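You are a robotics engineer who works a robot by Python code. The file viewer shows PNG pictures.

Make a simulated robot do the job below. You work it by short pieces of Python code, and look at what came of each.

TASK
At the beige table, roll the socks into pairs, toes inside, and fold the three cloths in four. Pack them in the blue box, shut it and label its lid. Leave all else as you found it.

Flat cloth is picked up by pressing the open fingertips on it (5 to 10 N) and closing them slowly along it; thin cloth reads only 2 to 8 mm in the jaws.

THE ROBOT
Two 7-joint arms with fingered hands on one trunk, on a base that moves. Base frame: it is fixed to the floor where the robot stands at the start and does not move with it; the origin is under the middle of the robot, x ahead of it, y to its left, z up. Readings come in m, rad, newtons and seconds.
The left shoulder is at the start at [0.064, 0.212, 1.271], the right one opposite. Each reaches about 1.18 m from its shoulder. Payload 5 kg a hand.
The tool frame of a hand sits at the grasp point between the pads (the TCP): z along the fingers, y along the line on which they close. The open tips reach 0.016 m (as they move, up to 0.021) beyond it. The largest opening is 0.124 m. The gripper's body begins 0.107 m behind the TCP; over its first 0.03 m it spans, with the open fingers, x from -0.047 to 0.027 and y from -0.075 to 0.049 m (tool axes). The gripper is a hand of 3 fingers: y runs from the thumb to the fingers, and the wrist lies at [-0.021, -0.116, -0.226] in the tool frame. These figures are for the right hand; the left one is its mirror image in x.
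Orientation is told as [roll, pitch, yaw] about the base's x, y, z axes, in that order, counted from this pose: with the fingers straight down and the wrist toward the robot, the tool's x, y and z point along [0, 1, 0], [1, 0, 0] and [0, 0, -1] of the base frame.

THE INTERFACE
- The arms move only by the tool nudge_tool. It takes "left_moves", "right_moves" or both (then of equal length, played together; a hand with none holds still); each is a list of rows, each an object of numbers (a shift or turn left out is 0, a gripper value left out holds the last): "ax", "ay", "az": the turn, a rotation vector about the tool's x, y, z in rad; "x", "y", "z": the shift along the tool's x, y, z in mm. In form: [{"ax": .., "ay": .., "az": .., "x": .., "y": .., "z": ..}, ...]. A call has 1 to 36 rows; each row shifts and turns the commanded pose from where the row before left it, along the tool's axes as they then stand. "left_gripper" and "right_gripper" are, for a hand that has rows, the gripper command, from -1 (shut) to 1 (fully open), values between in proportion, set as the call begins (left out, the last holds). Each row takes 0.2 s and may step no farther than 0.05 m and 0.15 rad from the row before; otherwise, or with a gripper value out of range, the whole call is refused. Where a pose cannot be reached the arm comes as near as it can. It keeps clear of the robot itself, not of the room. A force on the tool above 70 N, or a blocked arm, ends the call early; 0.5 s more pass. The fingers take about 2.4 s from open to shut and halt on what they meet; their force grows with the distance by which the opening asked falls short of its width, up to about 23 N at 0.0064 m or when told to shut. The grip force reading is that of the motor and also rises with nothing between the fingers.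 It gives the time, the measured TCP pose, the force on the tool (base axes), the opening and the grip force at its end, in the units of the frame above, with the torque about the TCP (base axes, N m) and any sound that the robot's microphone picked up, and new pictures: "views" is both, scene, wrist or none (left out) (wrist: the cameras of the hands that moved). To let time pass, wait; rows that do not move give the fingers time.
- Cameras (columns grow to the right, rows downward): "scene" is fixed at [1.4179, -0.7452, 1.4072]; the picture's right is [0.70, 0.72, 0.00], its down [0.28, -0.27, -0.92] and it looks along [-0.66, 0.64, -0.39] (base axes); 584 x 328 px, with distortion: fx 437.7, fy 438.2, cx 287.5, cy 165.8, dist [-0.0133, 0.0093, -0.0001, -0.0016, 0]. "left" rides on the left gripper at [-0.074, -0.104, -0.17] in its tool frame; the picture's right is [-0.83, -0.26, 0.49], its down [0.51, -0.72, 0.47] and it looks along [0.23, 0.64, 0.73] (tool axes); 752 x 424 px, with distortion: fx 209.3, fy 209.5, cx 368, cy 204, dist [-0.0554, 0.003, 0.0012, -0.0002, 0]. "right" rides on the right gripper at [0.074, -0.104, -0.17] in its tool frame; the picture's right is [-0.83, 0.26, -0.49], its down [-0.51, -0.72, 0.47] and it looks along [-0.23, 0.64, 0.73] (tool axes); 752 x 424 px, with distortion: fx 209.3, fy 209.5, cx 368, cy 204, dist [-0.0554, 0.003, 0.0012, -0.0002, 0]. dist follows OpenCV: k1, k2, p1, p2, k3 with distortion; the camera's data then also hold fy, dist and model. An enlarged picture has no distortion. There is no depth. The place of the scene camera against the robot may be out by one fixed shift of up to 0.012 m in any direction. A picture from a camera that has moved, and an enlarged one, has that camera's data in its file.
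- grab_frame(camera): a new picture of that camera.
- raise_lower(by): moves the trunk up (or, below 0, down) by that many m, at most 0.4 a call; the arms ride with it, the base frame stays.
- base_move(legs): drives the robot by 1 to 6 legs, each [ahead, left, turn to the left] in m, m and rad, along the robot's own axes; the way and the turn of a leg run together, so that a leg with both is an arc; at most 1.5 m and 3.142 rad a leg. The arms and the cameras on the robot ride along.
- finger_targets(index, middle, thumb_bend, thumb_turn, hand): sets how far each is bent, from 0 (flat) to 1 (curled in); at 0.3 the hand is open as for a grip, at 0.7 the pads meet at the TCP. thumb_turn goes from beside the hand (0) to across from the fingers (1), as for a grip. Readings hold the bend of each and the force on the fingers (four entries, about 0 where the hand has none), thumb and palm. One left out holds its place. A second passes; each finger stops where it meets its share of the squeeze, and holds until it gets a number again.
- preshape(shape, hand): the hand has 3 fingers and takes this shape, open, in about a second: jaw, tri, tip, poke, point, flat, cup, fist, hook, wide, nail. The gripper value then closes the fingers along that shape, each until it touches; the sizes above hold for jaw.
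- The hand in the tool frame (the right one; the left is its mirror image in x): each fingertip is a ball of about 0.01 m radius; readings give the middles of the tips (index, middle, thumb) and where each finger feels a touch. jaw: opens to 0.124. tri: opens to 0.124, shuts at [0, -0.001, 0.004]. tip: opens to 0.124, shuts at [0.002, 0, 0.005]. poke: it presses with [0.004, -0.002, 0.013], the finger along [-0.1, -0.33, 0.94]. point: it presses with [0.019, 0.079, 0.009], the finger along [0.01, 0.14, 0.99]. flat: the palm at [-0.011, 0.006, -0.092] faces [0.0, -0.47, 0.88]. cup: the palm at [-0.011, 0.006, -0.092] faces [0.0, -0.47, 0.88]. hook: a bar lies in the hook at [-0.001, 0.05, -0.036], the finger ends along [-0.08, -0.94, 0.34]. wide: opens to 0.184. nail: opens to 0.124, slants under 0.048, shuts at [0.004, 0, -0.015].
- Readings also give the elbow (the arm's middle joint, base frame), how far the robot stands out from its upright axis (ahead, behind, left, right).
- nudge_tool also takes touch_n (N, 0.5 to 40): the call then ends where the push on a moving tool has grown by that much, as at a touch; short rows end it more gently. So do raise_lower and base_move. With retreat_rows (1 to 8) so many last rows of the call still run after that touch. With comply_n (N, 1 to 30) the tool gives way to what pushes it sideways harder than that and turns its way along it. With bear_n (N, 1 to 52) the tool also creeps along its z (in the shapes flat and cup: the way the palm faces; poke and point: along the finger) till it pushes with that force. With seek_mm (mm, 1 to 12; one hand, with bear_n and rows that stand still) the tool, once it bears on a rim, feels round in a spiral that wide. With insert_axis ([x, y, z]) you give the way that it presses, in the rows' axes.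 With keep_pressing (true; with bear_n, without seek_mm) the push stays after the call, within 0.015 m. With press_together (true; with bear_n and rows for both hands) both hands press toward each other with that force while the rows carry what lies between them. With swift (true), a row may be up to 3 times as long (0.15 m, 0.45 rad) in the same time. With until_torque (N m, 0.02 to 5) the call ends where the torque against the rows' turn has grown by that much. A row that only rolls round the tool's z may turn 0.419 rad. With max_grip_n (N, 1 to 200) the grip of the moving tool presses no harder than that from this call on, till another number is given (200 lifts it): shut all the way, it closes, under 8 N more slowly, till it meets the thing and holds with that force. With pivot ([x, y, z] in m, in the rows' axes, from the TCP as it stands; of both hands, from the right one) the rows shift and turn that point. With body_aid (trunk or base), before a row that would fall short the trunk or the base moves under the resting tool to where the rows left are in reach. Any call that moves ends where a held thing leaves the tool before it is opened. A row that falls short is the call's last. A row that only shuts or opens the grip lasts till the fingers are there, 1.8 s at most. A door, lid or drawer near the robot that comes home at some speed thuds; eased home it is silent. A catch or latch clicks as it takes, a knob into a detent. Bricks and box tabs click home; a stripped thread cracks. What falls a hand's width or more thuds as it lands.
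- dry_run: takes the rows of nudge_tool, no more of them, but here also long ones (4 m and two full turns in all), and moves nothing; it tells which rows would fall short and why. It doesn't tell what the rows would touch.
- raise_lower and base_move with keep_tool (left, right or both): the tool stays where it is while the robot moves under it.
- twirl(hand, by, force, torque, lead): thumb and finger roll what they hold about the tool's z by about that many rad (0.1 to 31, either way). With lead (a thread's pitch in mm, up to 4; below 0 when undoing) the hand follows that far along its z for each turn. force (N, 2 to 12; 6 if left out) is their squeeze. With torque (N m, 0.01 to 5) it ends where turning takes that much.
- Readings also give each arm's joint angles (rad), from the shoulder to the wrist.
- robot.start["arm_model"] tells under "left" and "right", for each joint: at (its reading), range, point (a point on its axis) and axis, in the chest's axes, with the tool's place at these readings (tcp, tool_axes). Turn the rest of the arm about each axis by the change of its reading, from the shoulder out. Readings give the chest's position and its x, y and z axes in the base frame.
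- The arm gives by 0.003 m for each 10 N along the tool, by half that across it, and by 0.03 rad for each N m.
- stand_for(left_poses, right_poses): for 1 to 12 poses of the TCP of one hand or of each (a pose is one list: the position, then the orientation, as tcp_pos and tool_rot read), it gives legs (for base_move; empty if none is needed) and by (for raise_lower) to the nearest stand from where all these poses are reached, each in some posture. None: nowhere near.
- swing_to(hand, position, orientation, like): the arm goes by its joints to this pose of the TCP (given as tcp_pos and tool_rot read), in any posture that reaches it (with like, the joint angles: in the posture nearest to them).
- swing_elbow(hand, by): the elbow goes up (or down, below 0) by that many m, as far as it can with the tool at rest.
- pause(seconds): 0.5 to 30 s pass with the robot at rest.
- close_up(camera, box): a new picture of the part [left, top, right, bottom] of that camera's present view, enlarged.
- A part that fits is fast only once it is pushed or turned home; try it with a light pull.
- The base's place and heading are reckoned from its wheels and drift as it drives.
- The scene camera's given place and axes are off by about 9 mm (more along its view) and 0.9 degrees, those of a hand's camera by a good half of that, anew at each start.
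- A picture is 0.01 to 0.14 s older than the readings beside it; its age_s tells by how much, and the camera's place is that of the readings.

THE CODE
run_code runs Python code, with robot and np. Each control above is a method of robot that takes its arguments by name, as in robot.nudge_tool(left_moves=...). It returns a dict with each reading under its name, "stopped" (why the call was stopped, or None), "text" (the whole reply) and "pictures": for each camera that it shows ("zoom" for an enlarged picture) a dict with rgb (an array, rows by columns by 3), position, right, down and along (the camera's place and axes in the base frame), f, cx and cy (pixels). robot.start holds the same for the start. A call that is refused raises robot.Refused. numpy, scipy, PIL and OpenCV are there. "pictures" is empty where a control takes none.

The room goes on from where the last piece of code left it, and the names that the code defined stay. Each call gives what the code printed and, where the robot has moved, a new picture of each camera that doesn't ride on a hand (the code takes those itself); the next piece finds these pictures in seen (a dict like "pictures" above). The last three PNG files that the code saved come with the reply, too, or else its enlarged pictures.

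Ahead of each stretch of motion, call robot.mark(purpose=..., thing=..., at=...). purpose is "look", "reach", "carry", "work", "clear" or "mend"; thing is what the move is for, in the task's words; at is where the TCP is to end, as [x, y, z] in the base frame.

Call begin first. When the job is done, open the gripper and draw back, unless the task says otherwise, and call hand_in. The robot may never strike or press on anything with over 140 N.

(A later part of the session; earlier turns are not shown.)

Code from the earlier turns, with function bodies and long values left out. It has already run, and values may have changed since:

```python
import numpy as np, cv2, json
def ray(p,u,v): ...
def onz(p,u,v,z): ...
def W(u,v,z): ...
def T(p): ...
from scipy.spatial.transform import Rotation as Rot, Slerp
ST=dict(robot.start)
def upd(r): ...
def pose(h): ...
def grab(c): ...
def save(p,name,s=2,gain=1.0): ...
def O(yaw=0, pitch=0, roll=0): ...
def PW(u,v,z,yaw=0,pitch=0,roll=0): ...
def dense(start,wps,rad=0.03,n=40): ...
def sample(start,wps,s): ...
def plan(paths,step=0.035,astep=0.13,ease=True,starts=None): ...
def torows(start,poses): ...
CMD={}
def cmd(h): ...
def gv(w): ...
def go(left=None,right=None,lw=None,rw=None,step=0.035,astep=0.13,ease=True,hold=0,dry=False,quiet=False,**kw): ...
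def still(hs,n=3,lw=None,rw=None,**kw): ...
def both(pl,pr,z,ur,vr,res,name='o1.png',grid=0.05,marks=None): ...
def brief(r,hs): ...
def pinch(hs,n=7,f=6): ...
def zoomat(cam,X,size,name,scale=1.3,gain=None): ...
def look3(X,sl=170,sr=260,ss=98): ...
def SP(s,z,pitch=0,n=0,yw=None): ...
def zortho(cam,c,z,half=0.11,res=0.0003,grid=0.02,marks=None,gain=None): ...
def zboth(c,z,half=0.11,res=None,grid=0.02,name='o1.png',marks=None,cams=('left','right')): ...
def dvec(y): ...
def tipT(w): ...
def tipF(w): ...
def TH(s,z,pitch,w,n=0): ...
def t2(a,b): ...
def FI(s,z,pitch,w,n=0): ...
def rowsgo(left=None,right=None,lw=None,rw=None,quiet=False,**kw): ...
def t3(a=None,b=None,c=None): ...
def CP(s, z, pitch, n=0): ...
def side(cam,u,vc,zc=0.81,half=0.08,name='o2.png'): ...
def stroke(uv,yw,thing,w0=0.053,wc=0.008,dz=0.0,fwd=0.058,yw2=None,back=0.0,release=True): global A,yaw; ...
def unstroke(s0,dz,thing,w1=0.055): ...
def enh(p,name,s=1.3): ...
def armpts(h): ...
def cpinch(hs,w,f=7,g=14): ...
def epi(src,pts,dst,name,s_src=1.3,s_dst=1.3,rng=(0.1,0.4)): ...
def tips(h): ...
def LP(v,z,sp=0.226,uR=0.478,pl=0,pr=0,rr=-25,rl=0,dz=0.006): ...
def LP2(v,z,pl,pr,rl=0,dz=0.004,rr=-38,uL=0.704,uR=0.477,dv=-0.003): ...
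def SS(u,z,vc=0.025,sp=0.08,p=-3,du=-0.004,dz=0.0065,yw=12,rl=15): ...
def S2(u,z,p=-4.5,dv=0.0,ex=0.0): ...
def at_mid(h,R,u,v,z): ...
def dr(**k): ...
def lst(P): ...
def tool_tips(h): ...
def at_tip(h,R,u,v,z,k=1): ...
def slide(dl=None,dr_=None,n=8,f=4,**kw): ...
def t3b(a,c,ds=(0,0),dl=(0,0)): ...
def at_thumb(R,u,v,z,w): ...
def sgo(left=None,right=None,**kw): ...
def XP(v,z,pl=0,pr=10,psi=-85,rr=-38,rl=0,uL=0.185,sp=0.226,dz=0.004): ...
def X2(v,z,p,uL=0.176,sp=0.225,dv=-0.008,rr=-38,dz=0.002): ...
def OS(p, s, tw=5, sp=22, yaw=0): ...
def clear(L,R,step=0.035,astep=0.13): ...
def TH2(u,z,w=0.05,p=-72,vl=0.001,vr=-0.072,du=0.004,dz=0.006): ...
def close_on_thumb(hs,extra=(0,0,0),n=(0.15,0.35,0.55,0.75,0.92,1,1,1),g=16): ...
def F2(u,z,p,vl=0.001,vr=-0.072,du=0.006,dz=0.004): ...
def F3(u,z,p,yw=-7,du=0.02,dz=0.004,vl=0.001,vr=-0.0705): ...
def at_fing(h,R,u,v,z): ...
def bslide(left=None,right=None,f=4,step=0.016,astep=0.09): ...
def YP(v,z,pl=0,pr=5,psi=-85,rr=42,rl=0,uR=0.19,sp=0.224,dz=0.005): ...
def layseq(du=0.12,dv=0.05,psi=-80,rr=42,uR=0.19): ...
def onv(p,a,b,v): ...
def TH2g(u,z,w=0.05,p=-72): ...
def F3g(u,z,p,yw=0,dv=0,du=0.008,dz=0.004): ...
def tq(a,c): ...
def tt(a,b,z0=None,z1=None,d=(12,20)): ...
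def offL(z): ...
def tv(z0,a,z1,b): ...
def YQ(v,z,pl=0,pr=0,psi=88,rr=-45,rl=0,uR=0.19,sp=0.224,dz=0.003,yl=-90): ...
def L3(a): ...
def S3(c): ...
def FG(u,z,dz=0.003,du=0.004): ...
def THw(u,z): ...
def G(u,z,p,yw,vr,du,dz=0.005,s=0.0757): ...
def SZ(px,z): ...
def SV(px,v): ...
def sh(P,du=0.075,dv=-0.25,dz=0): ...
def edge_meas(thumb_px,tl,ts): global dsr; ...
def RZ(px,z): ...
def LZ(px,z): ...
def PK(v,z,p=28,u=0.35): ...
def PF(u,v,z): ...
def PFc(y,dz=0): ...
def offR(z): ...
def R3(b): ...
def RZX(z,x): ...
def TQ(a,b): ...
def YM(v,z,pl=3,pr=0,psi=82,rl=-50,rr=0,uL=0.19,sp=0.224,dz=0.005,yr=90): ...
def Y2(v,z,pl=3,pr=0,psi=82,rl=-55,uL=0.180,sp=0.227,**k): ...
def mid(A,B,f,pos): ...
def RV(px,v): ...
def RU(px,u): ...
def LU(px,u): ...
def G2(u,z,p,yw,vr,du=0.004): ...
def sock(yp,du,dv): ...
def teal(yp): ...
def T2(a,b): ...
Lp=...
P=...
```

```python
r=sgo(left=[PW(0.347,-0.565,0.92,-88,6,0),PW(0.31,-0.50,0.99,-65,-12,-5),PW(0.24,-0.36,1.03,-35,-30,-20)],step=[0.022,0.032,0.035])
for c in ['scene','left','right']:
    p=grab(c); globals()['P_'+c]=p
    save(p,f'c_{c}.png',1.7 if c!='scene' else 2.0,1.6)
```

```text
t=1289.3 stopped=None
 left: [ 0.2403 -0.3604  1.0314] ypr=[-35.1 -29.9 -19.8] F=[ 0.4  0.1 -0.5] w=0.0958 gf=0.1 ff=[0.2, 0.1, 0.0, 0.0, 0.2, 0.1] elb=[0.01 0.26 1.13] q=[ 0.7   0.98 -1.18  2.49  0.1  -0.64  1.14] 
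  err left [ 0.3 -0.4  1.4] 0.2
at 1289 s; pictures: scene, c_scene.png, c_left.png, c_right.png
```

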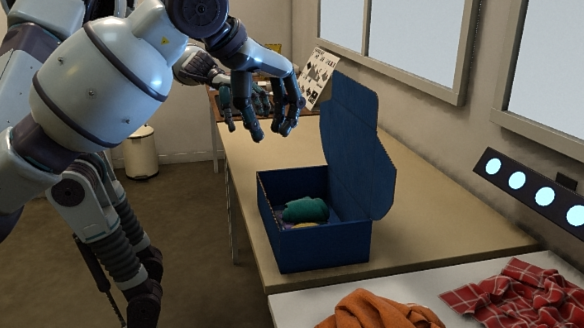

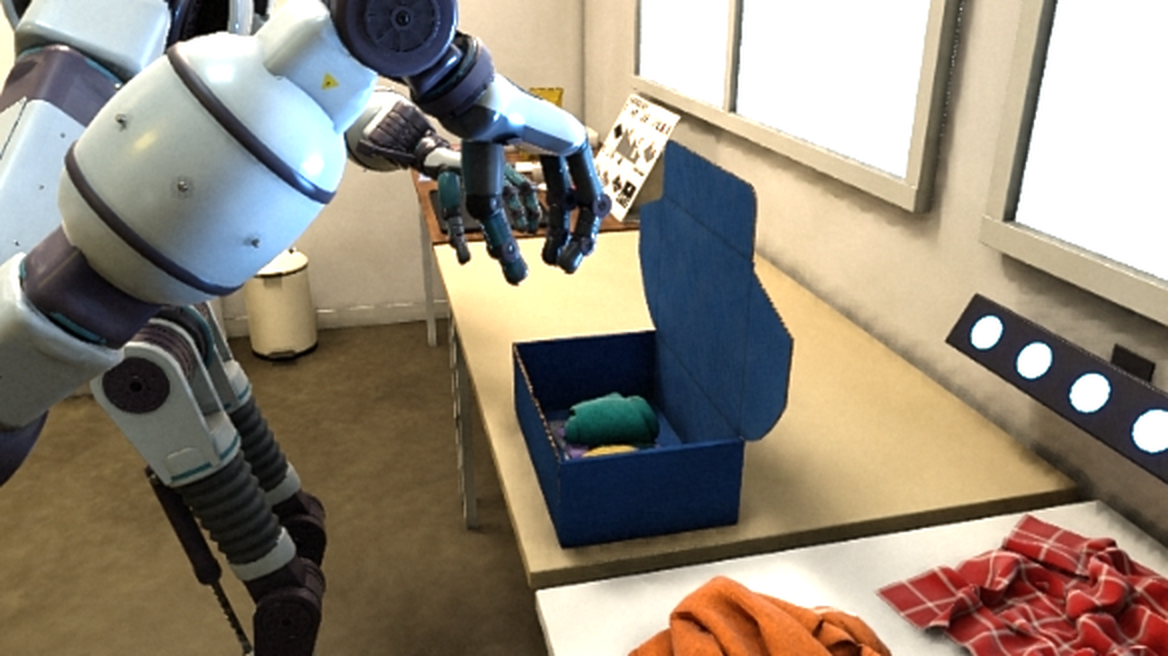

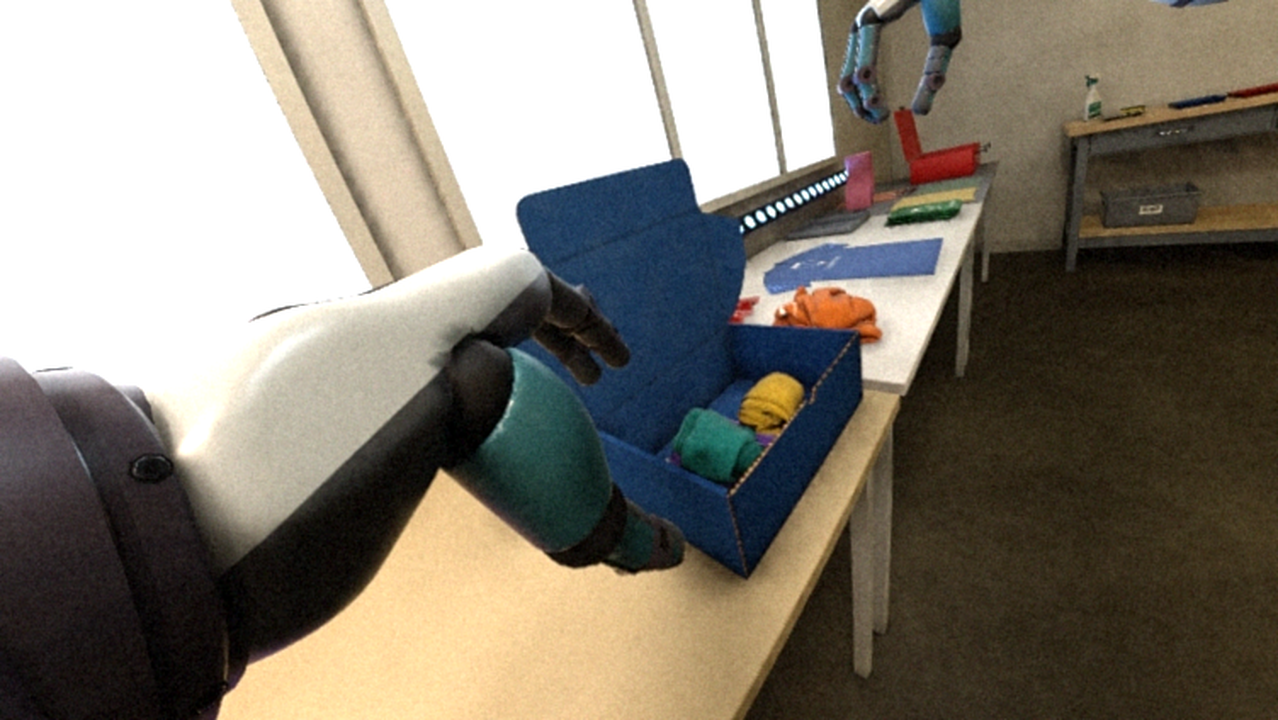

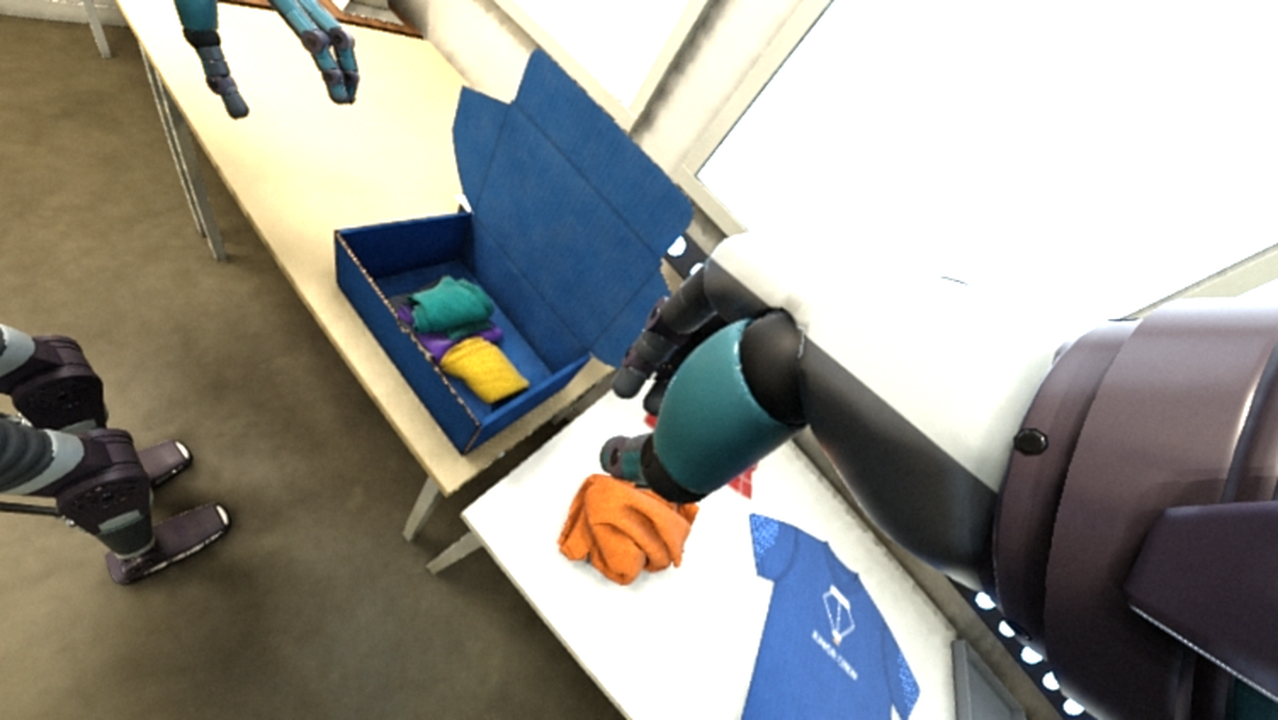

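```python
zl=zoomat('left',W(0.40,-0.63,0.99),400,'z1.png',scale=1.6,gain=1.9)
zr=zoomat('right',W(0.44,-0.60,1.01),400,'z2.png',scale=1.6,gain=2.0)
zs=zoomat('scene',W(0.42,-0.62,1.0),340,'z3.png',2.1,gain=2.0)
```

```text
at 1289 s; pictures: z1.png, z2.png, z3.png
```

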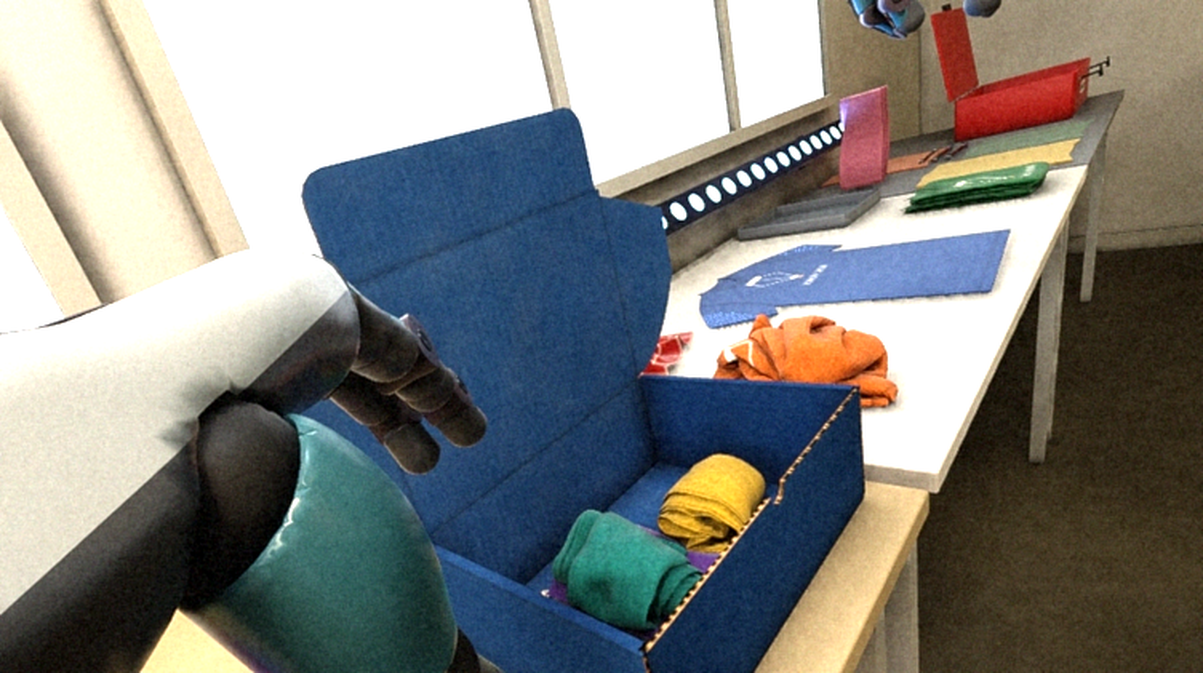

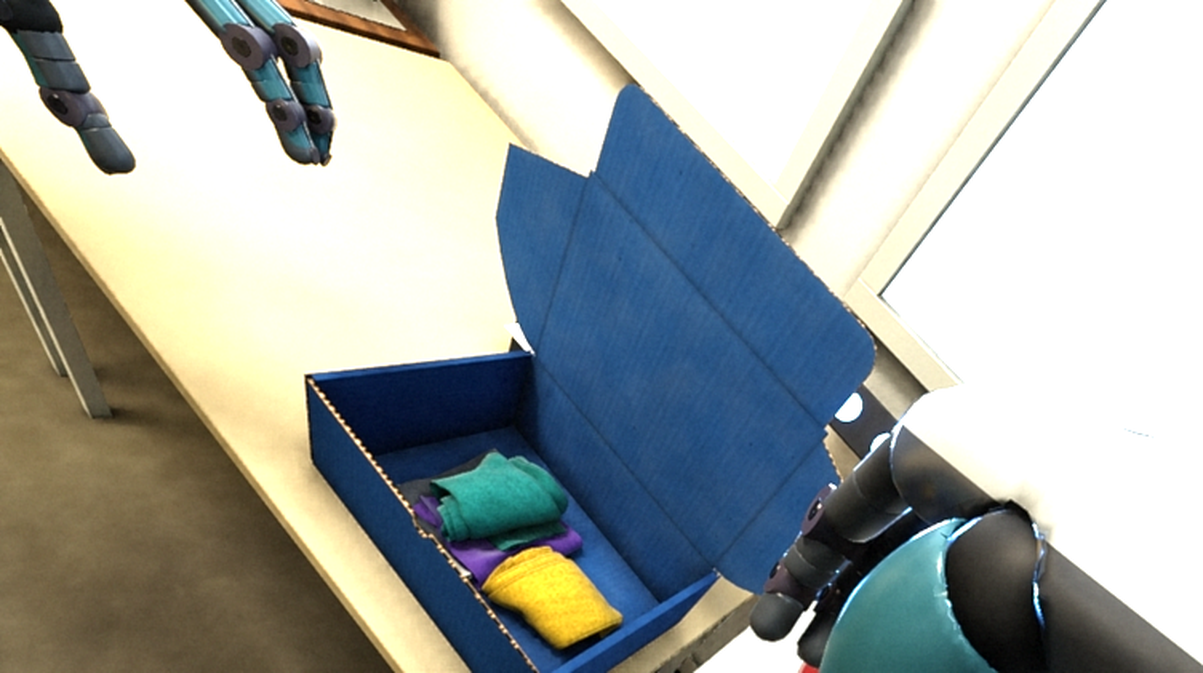

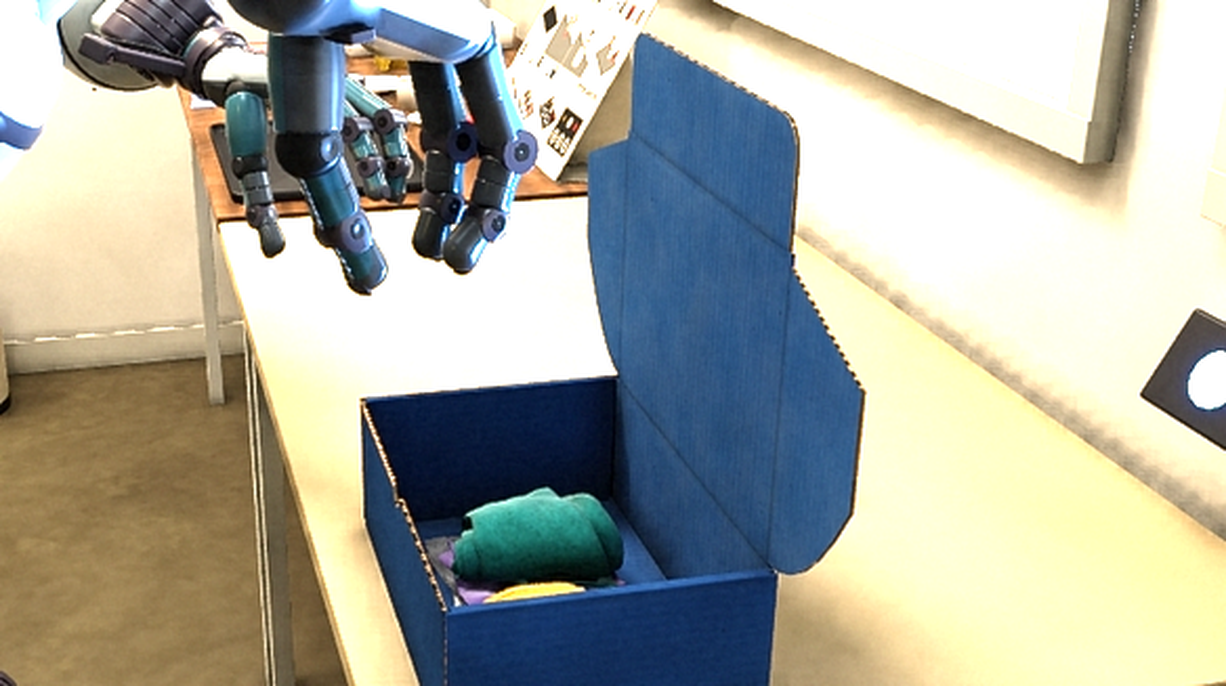

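```python
from scipy.optimize import least_squares
def camproj(p,X,rv=(0,0,0),dt=(0,0,0)):
    Rc=np.array([p['right'],p['down'],p['along']]); x=Rot.from_rotvec(rv).apply((np.atleast_2d(X)-np.array(p['position'])-np.array(dt))@Rc.T)
    return np.c_[p['f']*x[:,0]/x[:,2]+p['cx'],p['f']*x[:,1]/x[:,2]+p['cy']]
names=['uc','vc','yaw','L','D','zt','hw','lid','Ll','tw','tl','fw','f1','f2']
x0=np.array([0.46,-0.614,-0.015,0.345,0.215,0.896,0.157,np.pi/2,0.21,0.162,0.085,0.1,0.18,0.11])
def boxpts(x):
    uc,vc,yw,L_,D,zt,hw,lid,Ll,tw,tl,fw,f1,f2=x[:14]
    eu=np.array([np.cos(yw),np.sin(yw),0]); ev=np.array([-np.sin(yw),np.cos(yw),0]); ez=np.array([0,0,1.]); o=np.array([uc,vc,zt])
    el=-eu*np.cos(lid)+ez*np.sin(lid); P={}
    for s,n in ((1,'l'),(-1,'r')):
        P['ft'+n]=o-D*eu+s*L_/2*ev; P['fb'+n]=P['ft'+n].copy(); P['fb'+n][2]=0.7845
        P['h'+n]=o+s*hw*ev; P['c'+n]=o+s*tw*ev+Ll*el; P['t'+n]=P['c'+n]+tl*el
        P['a'+n]=o+s*(hw+fw)*ev+f1*el; P['b'+n]=o+s*(hw+fw)*ev+f2*el
    return {k:W(*v) for k,v in P.items()}
obs={'left':(zl,1.6,{'ftl':(645,652),'ftr':(860,387),'fbr':(865,495),'hr':(641,378),'cr':(597,190),'ar':(660,207),'br':(671,270),'tl':(298,173),'tr':(574,105)}),
 'right':(zr,1.6,{'ftl':(305,376),'fbl':(312,462),'hl':(533,356),'hr':(714,570),'cl':(592,172),'cr':(826,428),'al':(511,145),'bl':(497,218),'tl':(628,78),'tr':(886,352)}),
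 'scene':(zs,2.1,{'ftl':(361,399),'fbl':(364,522),'ftr':(446,613),'hl':(619,378),'hr':(769,568),'cl':(630,131),'cr':(793,254),'al':(589,152),'bl':(588,228),'ar':(862,390),'br':(852,512),'tl':(637,29),'tr':(799,118)})}
tl_,tr_=tips('left'),tips('right')
ftobs={'left':[('l',0,(463,425)),('l',1,(412,450))],'right':[('l',2,(117,157)),('l',0,(298,148)),('r',0,(773,618))],'scene':[('l',2,(272,243)),('r',2,(366,275)),('r',0,(432,243)),('r',1,(462,256))]}
def res(x):
    P=boxpts(x); r=[]; dR=x[32:35]
    for i,c in enumerate(['left','right','scene']):
        p,s,o=obs[c]; rv=x[14+6*i:17+6*i]; dt=x[17+6*i:20+6*i]; d=dt+(dR if c=='right' else 0)
        for k,px in o.items(): r+=list((camproj(p,P[k],rv,d)[0]*s-px)/2.0)
        for h,k,px in ftobs[c]:
            X=W(*(tl_ if h=='l' else tr_)[k])+(dR if h=='r' else 0); r+=list((camproj(p,X,rv,d)[0]*s-px)/4.0)
        r+=list(rv/(0.015 if c!='scene' else 0.02))+list(dt/(0.004 if c!='scene' else 0.03))
    r+=list((T(dR)-np.array([0.003,-0.008,0.006]))/0.003)
    return np.array(r)
sol=least_squares(res,np.r_[x0,np.zeros(21)]); xs=sol.x
print(dict(zip(names,xs[:14].round(4)))); print('rms',np.sqrt((sol.fun**2).mean()),np.abs(sol.fun).max())
for i,c in enumerate(['left','right','scene']): print(c,np.degrees(xs[14+6*i:17+6*i]).round(2),T(xs[17+6*i:20+6*i]).round(4))
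print('dR',T(xs[32:35]).round(4)); print({k:T(v).round(3).tolist() for k,v in boxpts(xs).items()})
```

```text
{'uc': np.float64(0.46), 'vc': np.float64(-0.6199), 'yaw': np.float64(-0.0214), 'L': np.float64(0.3408), 'D': np.float64(0.216), 'zt': np.float64(0.8977), 'hw': np.float64(0.1622), 'lid': np.float64(1.5791), 'Ll': np.float64(0.2123), 'tw': np.float64(0.1531), 'tl': np.float64(0.0792), 'fw': np.float64(0.1012), 'f1': np.float64(0.1678), 'f2': np.float64(0.0949)}
rms 0.7409006185258935 2.29329582298665
left [ 0.26 -0.08  0.12] [ 0.0063 -0.0037  0.006 ]
right [-0.34 -0.13  0.21] [-0.0052 -0.0018  0.0004]
scene [ 0.41  0.14 -0.39] [-0.0172 -0.0009  0.004 ]
dR [ 0.0023 -0.0083  0.0064]
{'ftl': [0.248, -0.445, 0.898], 'fbl': [0.248, -0.445, 0.784], 'hl': [0.463, -0.458, 0.898], 'cl': [0.465, -0.467, 1.11], 'tl': [0.466, -0.467, 1.189], 'al': [0.467, -0.357, 1.065], 'bl': [0.466, -0.357, 0.993], 'ftr': [0.24, -0.786, 0.898], 'fbr': [0.24, -0.786, 0.784], 'hr': [0.456, -0.782, 0.898], 'cr': [0.458, -0.773, 1.11], 'tr': [0.459, -0.773, 1.189], 'ar': [0.456, -0.883, 1.065], 'br': [0.455, -0.883, 0.993]}
at 1289 s; pictures: none, as the robot has not moved
```

```python
def cam_adj(p,i,x=None):
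    x=xs if x is None else x
    q=dict(p); Rc=np.array([p['right'],p['down'],p['along']]); Rn=Rot.from_rotvec(x[14+6*i:17+6*i]).as_matrix()@Rc
    q['right'],q['down'],q['along']=Rn; q['position']=np.array(p['position'])+x[17+6*i:20+6*i]+(x[32:35] if i==1 else 0); return q
def lidpt(i,px):
    c=['left','right','scene'][i]; p,s,_=obs[c]; q=cam_adj(p,i); o,d=ray(q,px[0]/s,px[1]/s); o,d=T(o),T(d)
    yw=xs[2]; eu=np.array([np.cos(yw),np.sin(yw),0]); ev=np.array([-np.sin(yw),np.cos(yw),0]); O_=np.array([xs[0]+0.001,xs[1],xs[5]])
    X=o+d*((O_-o)@eu)/(d@eu); return round((X-O_)@ev,4),round(X[2]-O_[2],4)
print('scene R flap',[lidpt(2,p) for p in [(862,390),(852,512),(830,545),(817,562),(805,571),(785,575),(772,568),(790,266),(780,400)]])
print('right L flap',[lidpt(1,p) for p in [(511,145),(497,218),(501,255),(507,290),(520,325),(533,353),(588,179),(562,268)]])
print('right R flap',[lidpt(1,p) for p in [(716,570),(735,584),(755,593),(824,440),(770,503)]])
print('left R flap',[lidpt(0,p) for p in [(660,207),(671,270),(667,305),(660,338),(650,362),(641,377),(600,198),(620,290)]])
# wall thickness from the right picture
q=cam_adj(zr,1)
for px in [(400,367),(402,374),(650,610),(660,621)]: print(px,T(onz(q,px[0]/1.6,px[1]/1.6,0.8977)).round(4))
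zr2=zoomat('right',W(0.45,-0.78,0.90),70,'z2.png',gain=2.2)
zs2=zoomat('scene',W(0.45,-0.80,0.92),64,'z3.png',1.7,gain=2.2)
zl2=zoomat('left',W(0.245,-0.45,0.895),70,'z1.png',gain=2.2)
```

```text
scene R flap [(np.float64(-0.2619), np.float64(0.1677)), (np.float64(-0.2642), np.float64(0.0933)), (np.float64(-0.2412), np.float64(0.0596)), (np.float64(-0.2265), np.float64(0.04)), (np.float64(-0.2116), np.float64(0.0254)), (np.float64(-0.1839), np.float64(0.007)), (np.float64(-0.1639), np.float64(0.0008)), (np.float64(-0.1564), np.float64(0.2044)), (np.float64(-0.1566), np.float64(0.1165))]
right L flap [(np.float64(0.2623), np.float64(0.1678)), (np.float64(0.2628), np.float64(0.0942)), (np.float64(0.2464), np.float64(0.064)), (np.float64(0.2267), np.float64(0.0363)), (np.float64(0.1954), np.float64(0.0158)), (np.float64(0.1659), np.float64(0.0023)), (np.float64(0.1594), np.float64(0.205)), (np.float64(0.1597), np.float64(0.1159))]
right R flap [(np.float64(-0.1629), np.float64(0.0022)), (np.float64(-0.1887), np.float64(0.0108)), (np.float64(-0.2107), np.float64(0.0252)), (np.float64(-0.1607), np.float64(0.2057)), (np.float64(-0.1604), np.float64(0.1188))]
left R flap [(np.float64(-0.2613), np.float64(0.1695)), (np.float64(-0.262), np.float64(0.0957)), (np.float64(-0.2414), np.float64(0.0596)), (np.float64(-0.2155), np.float64(0.0278)), (np.float64(-0.1874), np.float64(0.009)), (np.float64(-0.1652), np.float64(-0.0003)), (np.float64(-0.1574), np.float64(0.2036)), (np.float64(-0.1593), np.float64(0.1057))]
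(400, 367) [ 0.323  -0.4477  0.8977]
(402, 374) [ 0.3199 -0.4564  0.8977]
(650, 610) [ 0.3608 -0.7795  0.8977]
(660, 621) [ 0.3614 -0.7937  0.8977]
at 1289 s; pictures: z2.png, z3.png, z1.png
```

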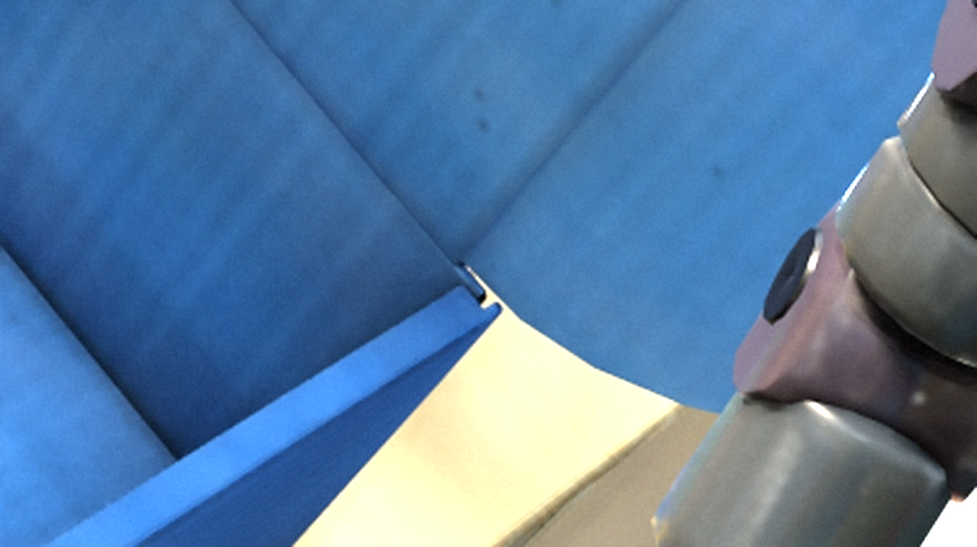

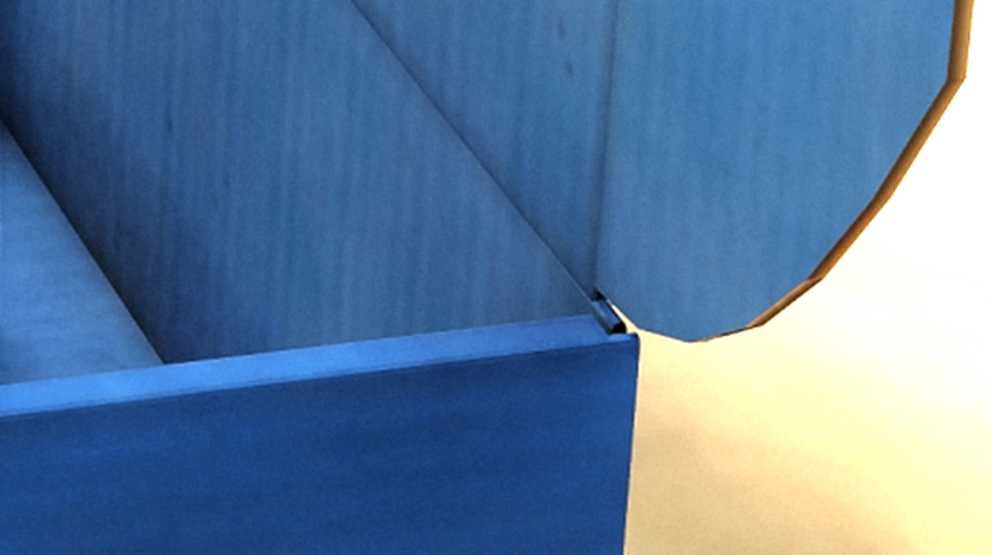

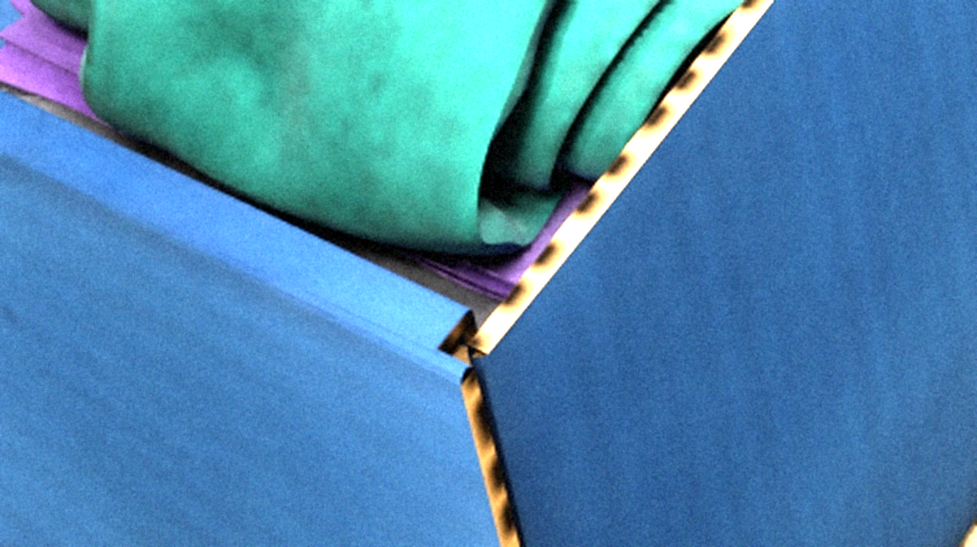

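```python
BX=dict(u=0.4605,v=-0.62,z=0.8977,yaw=-1.2)
def BP(f,s,h,hand='left'):   # box frame: f toward the robot from the hinge, s to the left, h up
    y=np.radians(BX['yaw']); p=np.array([BX['u']-f*np.cos(y)-s*np.sin(y),BX['v']-f*np.sin(y)+s*np.cos(y),BX['z']+h])
    if hand=='right': p=p-np.array([0.0023,-0.0083,0.0064])
    return p
def tuckP(a,psi,rp=0.062,off=0.0):
    a,g=np.radians(a),np.radians(a+psi)
    return (0.212*np.sin(a)+rp*np.sin(g)-off*np.cos(g), 0.212*np.cos(a)+rp*np.cos(g)+off*np.sin(g))
def TK(a,psi,pitch,hand='right',s=-0.02,rp=0.062,yaw=0,roll=0):
    f,h=tuckP(a,psi,rp); R_=O(BX['yaw']+yaw,pitch,roll); return (W(*BP(f,s,h,hand))-R_@np.array([0,0,0.004]),R_)
def FT(hand,R_,p,w):  # finger pair's middle at p with opening w
    return (W(*p)-R_@np.array([0.004 if hand=='left' else -0.004,w/2+0.0105,0.0045]),R_)
def DF(hand,phi,w=0.06,r=0.078,h=0.105,yaw=12,roll=65,off=0.0115,a=0):
    sg=1 if hand=='left' else -1; p=np.radians(phi); s=0.158+r*np.cos(p)+off*np.sin(p); f=r*np.sin(p)-off*np.cos(p)
    a=np.radians(a); f,hh=f*np.cos(a)+h*np.sin(a),h*np.cos(a)-f*np.sin(a)
    return FT(hand,O(BX['yaw']+sg*yaw,0,-sg*roll),BP(f,sg*s,hh,hand),w)
b=T(np.r_[ST['robot x, y, heading'][:2],0]); print(b)
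for bu in (-0.22,-0.30,-0.38):
    du,dv=bu-b[0],-0.62-b[1]; print('BASE',bu)
    Rt=[PW(0.40,-0.66,1.25,0,-20,0),TK(0,0,-18),TK(0,40,-45),TK(0,75,-66),FT('right',O(0,-68,0),BP(*np.array(tuckP(0,135,0.062,0.0115))[[0]],-0.02,tuckP(0,135,0.062,0.0115)[1],'right'),0.05),PW(0.33,-0.8,1.06,-5,-35,35),PW(0.40,-0.93,1.0,-12,0,65)]+[DF('right',p) for p in (0,45,90,135)]
    Lt=[PW(0.25,-0.36,1.05,0,-20,-35)]*6+[PW(0.40,-0.31,1.0,12,0,-65)]+[DF('left',p) for p in (0,45,90,135)]
    print(dr(left=[sh(P,du,dv) for P in Lt],right=[sh(P,du,dv) for P in Rt]))
```

```text
[-0.1641 -0.3286  0.    ]
BASE -0.22
50 rows: every row is in reach
BASE -0.3
51 rows: every row is in reach
BASE -0.38
52 rows: every row is in reach
at 1289 s; pictures: scene
```

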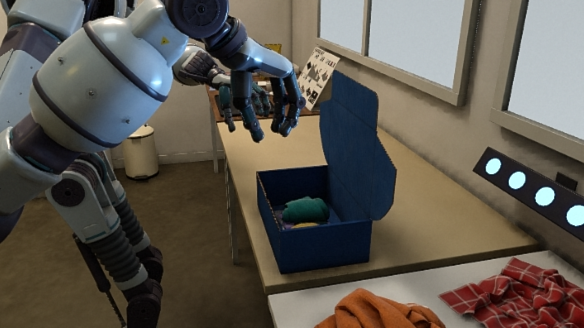

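```python
robot.mark(purpose='reach',thing='blue box lid',at=list(W(0.46,-0.62,1.17)))
r=upd(robot.base_move(legs=[[-0.165,-0.275,0]])); CMD.clear(); brief(r,['left','right']); print(r['robot x, y, heading'],T(np.r_[r['robot x, y, heading'][:2],0]))
for c in ['left','right']:
    p=grab(c); save(p,f'c_{c}.png',1.5,1.6)
```

```text
t=1292.4 stopped=None
 left: [ 0.0753 -0.6399  1.0306] ypr=[-35.3 -29.9 -20. ] F=[ 0.4 -0.2 -0.4] w=0.0958 gf=0.1 ff=[0.0, 0.0, 0.0, 0.0, 0.1, 0.1] elb=[-0.15 -0.02  1.13] q=[ 0.7   0.98 -1.18  2.49  0.1  -0.64  1.14]
 right: [ 0.0324 -1.1518  1.1605] ypr=[24.6 -5.  -0.1] F=[-1.4  0.7 -3. ] w=0.0244 gf=0.0 ff=[0.0, 0.0, 0.0, 0.1, 0.0, 0.0] elb=[-0.43 -1.2   1.1 ] q=[-0.29  0.86  1.    2.22  1.5  -1.58 -0.32] 
[0.3543, -0.5924, 1.032] [-0.3306 -0.6059  0.    ]
at 1292 s; pictures: scene, c_left.png, c_right.png
```

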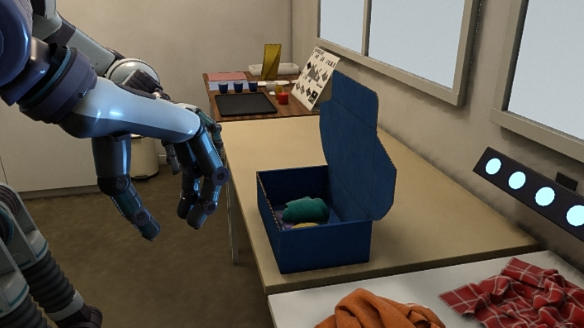

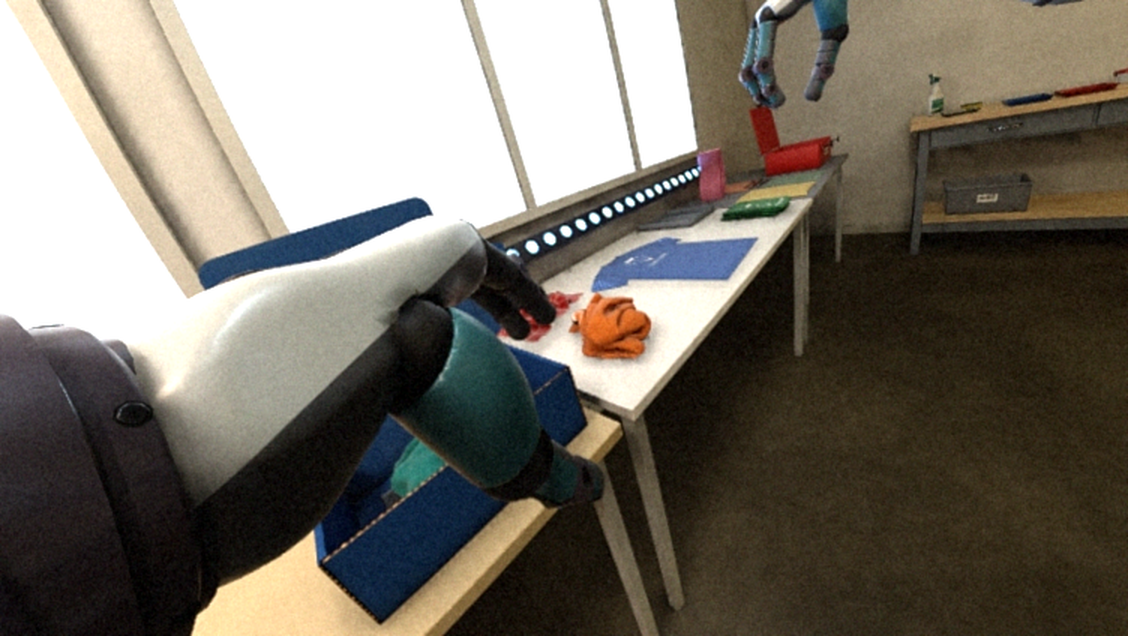

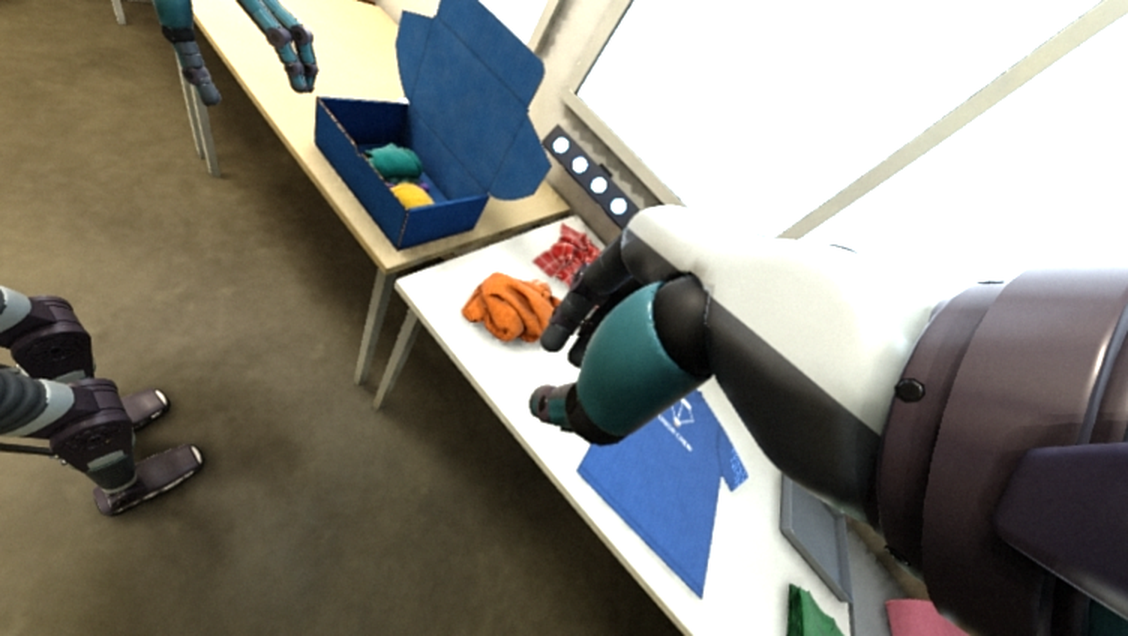

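```python
Lp=[PW(0.25,-0.625,1.17,-16,-25,-10),PW(0.39,-0.62,1.24,-3,-19,-1),PW(0.452,-0.62,1.232,-1.2,-18,0)]
A=pose('right'); B=PW(0.335,-0.985,1.03,-12,0,65)
Rp=[sample(A,[B],f) for f in (0.45,0.85,1)]
print(dr(left=Lp,right=Rp))
r=sgo(left=Lp,right=Rp,lw=0.055,rw=0.06,step=[0.04,0.035,0.022])
zl=zoomat('left',W(0.43,-0.62,1.08),560,'z1.png',scale=1.6,gain=1.8)
zr=zoomat('right',W(0.42,-0.68,1.03),480,'z2.png',scale=1.6,gain=1.9)
zs=zoomat('scene',W(0.42,-0.62,1.05),380,'z3.png',2.1,gain=1.8)
```

```text
14 rows: every row is in reach
t=1295.7 stopped=None
 left: [ 0.4517 -0.6219  1.232 ] ypr=[ -1.5 -17.9   0.2] F=[0.5 0.2 0.5] w=0.0559 gf=0.0 ff=[0.0, 0.0, 0.0, 0.0, 0.0, 0.0] elb=[ 0.11 -0.22  1.25] q=[ 1.39  0.45 -1.07  1.81  0.47 -1.54  1.04]
 right: [ 0.3354 -0.9865  1.0303] ypr=[-12.   0.  65.] F=[-2.1 -2.4 -4.8] w=0.0581 gf=0.1 ff=[0.1, 0.0, 0.0, 0.0, 0.1, 0.0] elb=[-0.24 -1.1   0.99] q=[ 0.26  0.61  0.22  1.69  1.49 -1.03  0.39] 
  err left [-0.3 -1.9  0. ] 0.4
  err right [ 0.4 -1.5  0.3] 0.0
at 1296 s; pictures: scene, z1.png, z2.png, z3.png
```

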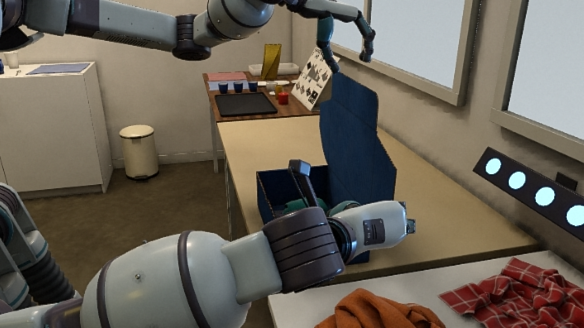

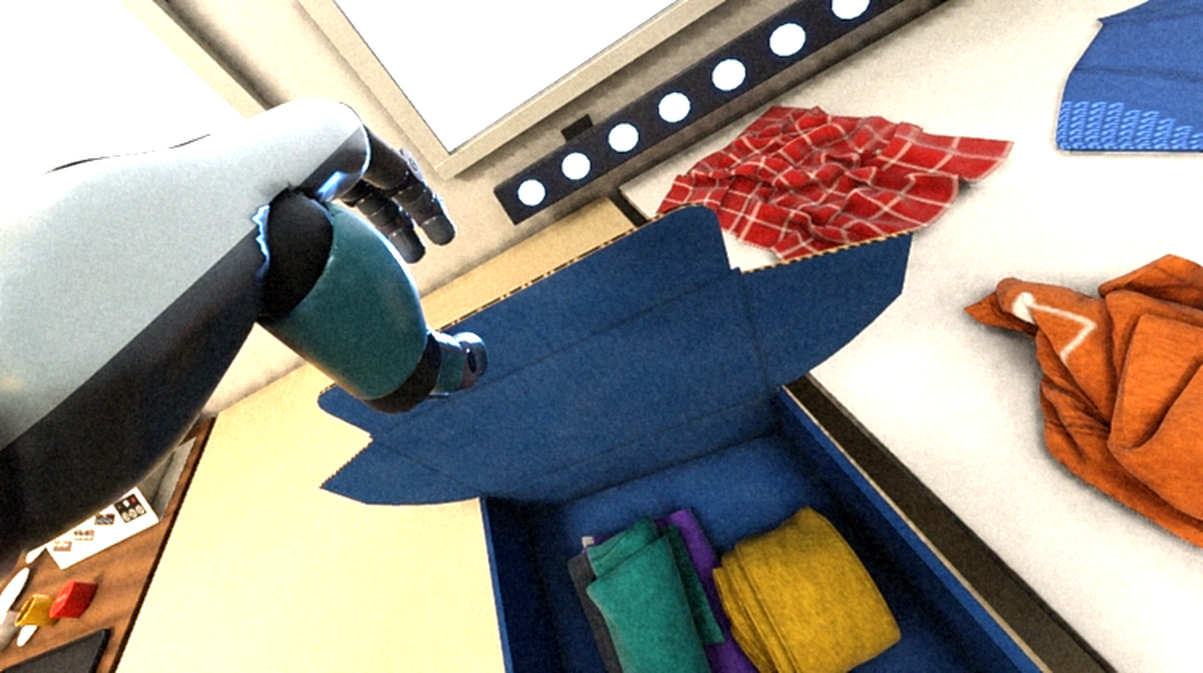

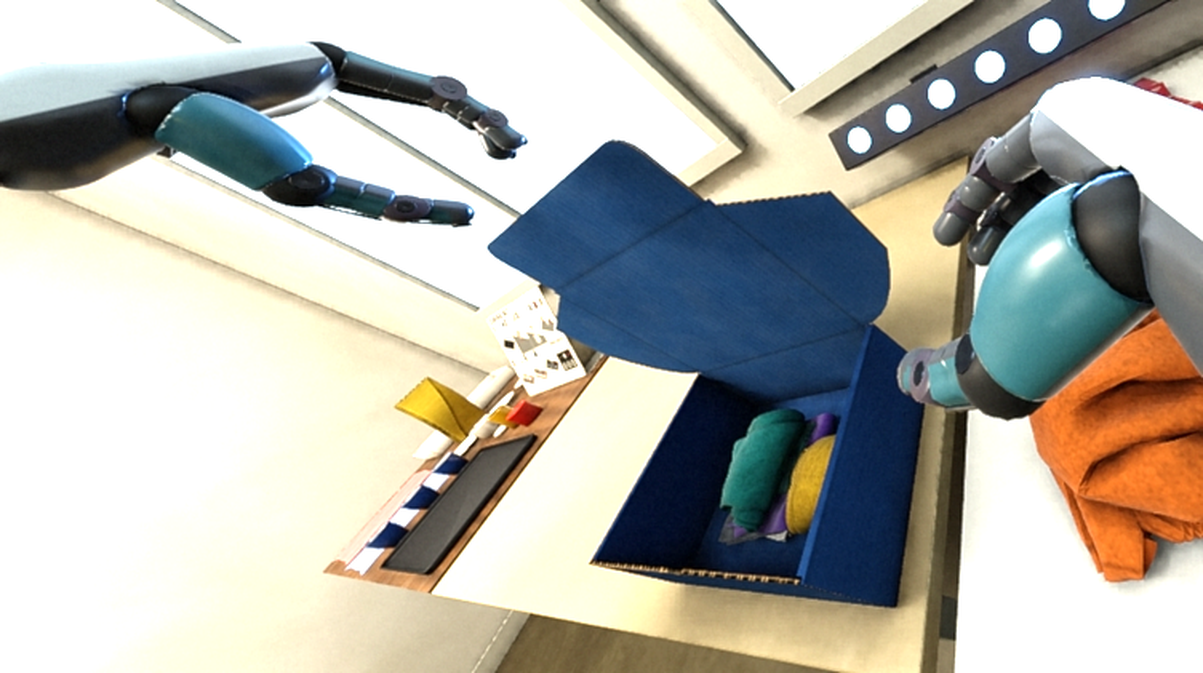

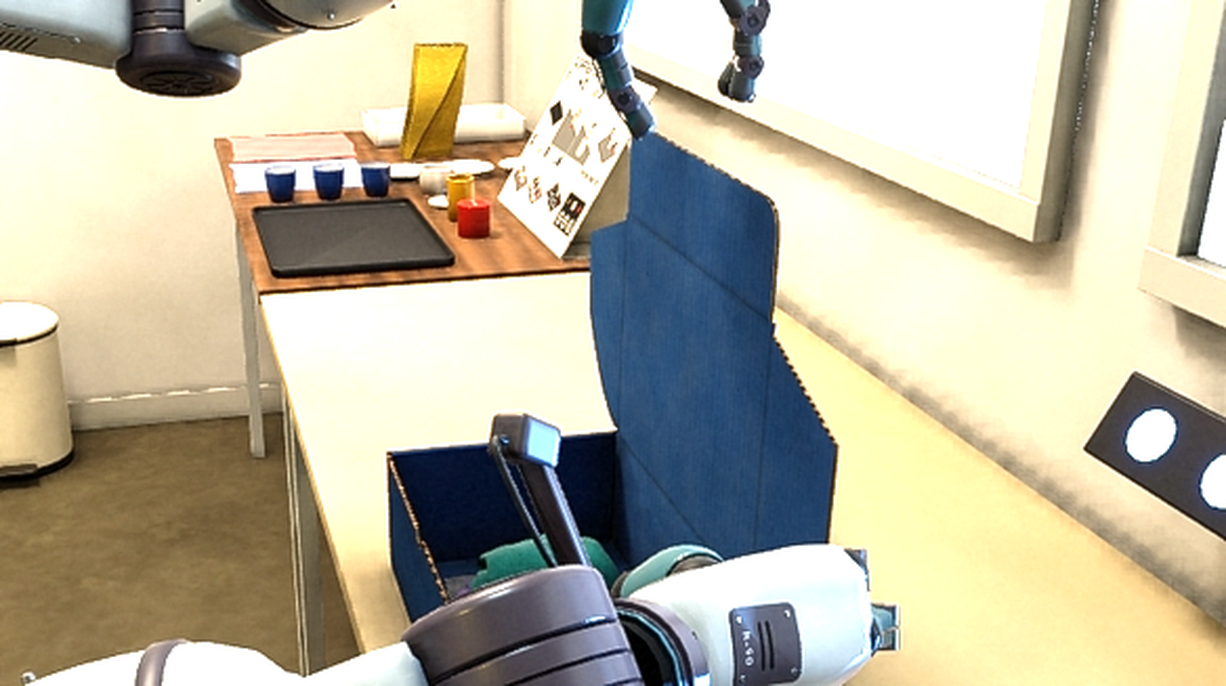

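```python
xs0=xs.copy()
def fitbox(obs_,ft_,x_init,free_dims=False):
    global obs,ftobs,tl_,tr_
    obs,ftobs=obs_,ft_; tl_,tr_=tips('left'),tips('right')
    def r2(x):
        r=res(x); sig=np.array([1,1,1,.001,.001,.003,.001,.05,.001,.001,.001,.001,.001,.001])
        return np.r_[r,(x[:14]-xs0[:14])/sig]
    s=least_squares(r2,x_init); x=s.x
    print({k:float(v) for k,v in zip(names,x[:14].round(4))}); print('rms',np.sqrt((s.fun**2).mean()).round(2),np.abs(s.fun).max().round(2))
    for i,c in enumerate(['left','right','scene']): print(c,np.degrees(x[14+6*i:17+6*i]).round(2),T(x[17+6*i:20+6*i]).round(4))
    print('dR',T(x[32:35]).round(4)); print({k:T(v).round(3).tolist() for k,v in boxpts(x).items()}); return x
xs=fitbox({'left':(zl,1.6,{'hl':(482,497),'hr':(778,388),'cr':(731,269),'cl':(370,433),'ar':(912,233),'br':(902,291),'al':(319,487),'bl':(362,504),'tr':(712,198)}),
 'right':(zr,1.6,{'ftl':(592,563),'ftr':(806,587),'fbr':(895,606),'hl':(699,373),'hr':(869,323),'cr':(704,200),'cl':(553,290),'ar':(832,193),'br':(887,248),'al':(558,329),'tr':(615,133),'tl':(485,246)}),
 'scene':(zs,2.1,{'ftl':(388,453),'hl':(617,432),'cr':(773,322),'cl':(628,214),'al':(591,233),'ar':(835,446),'tr':(778,198)})},
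 {'left':[('l',0,(439,231)),('l',1,(411,250)),('l',2,(470,355))],'right':[('l',2,(461,213)),('r',0,(949,230)),('r',2,(915,372))],'scene':[('l',2,(640,123))]},xs0)
print(tips('left'))
```

```text
{'uc': 0.4576, 'vc': -0.6224, 'yaw': -0.0242, 'L': 0.341, 'D': 0.2161, 'zt': 0.8973, 'hw': 0.164, 'lid': 1.574, 'Ll': 0.2126, 'tw': 0.1534, 'tl': 0.0789, 'fw': 0.1006, 'f1': 0.1667, 'f2': 0.0951}
rms 0.86 2.89
left [ 0.36 -0.01 -0.07] [ 0.0077 -0.0007  0.0066]
right [0.48 0.22 0.49] [-0.0015 -0.003  -0.001 ]
scene [ 0.07  0.16 -0.49] [-0.0193 -0.0028 -0.0038]
dR [ 0.0014 -0.0049  0.0086]
{'ftl': [0.246, -0.447, 0.897], 'fbl': [0.246, -0.447, 0.784], 'hl': [0.462, -0.458, 0.897], 'cl': [0.462, -0.469, 1.11], 'tl': [0.462, -0.469, 1.189], 'al': [0.464, -0.358, 1.064], 'bl': [0.464, -0.358, 0.992], 'ftr': [0.237, -0.788, 0.897], 'fbr': [0.237, -0.788, 0.784], 'hr': [0.454, -0.786, 0.897], 'cr': [0.455, -0.776, 1.11], 'tr': [0.455, -0.776, 1.189], 'ar': [0.452, -0.887, 1.064], 'br': [0.451, -0.887, 0.992]}
[[ 0.4883 -0.6315  1.2389]
 [ 0.4884 -0.6075  1.2384]
 [ 0.4157 -0.6206  1.2164]]
at 1296 s; pictures: none, as the robot has not moved
```

```python
BX=dict(u=0.4582,v=-0.6224,z=0.8973,yaw=-1.4)
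robot.mark(purpose='reach',thing='blue box lid',at=list(TK(0,0,-16,'left',0,0.060)[0]))
r=sgo(left=[TK(0,0,-16,'left',0,0.060)],step=0.018,lw=0.04)
robot.mark(purpose='work',thing='blue box lid',at=list(TK(0,0,-16,'left',0,0.060)[0]))
still(['left'],7,lw=0.0,max_grip_n=10)
print(tips('left'))
zr=zoomat('right',W(0.45,-0.62,1.15),160,'z2.png',gain=1.6)
zs=zoomat('scene',W(0.45,-0.62,1.15),150,'z3.png',1.7,gain=1.6)
```

```text
t=1297.2 stopped=None
 left: [ 0.4574 -0.622   1.173 ] ypr=[ -1.  -16.4   0.1] F=[0.5 0.1 0.3] w=0.04 gf=0.2 ff=[0.1, 0.0, 0.0, 0.1, 0.0, 0.0] elb=[ 0.1  -0.22  1.22] q=[ 1.33  0.45 -1.11  1.78  0.43 -1.48  1.07] 
  err left [ 0.3  0.3 -0.1] 0.6
t=1300.1 stopped=None
 left: [ 0.4574 -0.6221  1.173 ] ypr=[ -1.1 -16.4   0.1] F=[0.4 0.3 0.2] w=0.0 gf=9.9 ff=[4.5, 3.7, 0.0, 0.1, 8.1, 0.1] elb=[ 0.1  -0.22  1.22] q=[ 1.33  0.45 -1.1   1.78  0.43 -1.48  1.07] 
[[ 0.4644 -0.6295  1.1708]
 [ 0.4665 -0.6076  1.1708]
 [ 0.4473 -0.622   1.1669]]
at 1300 s; pictures: scene, z2.png, z3.png
```

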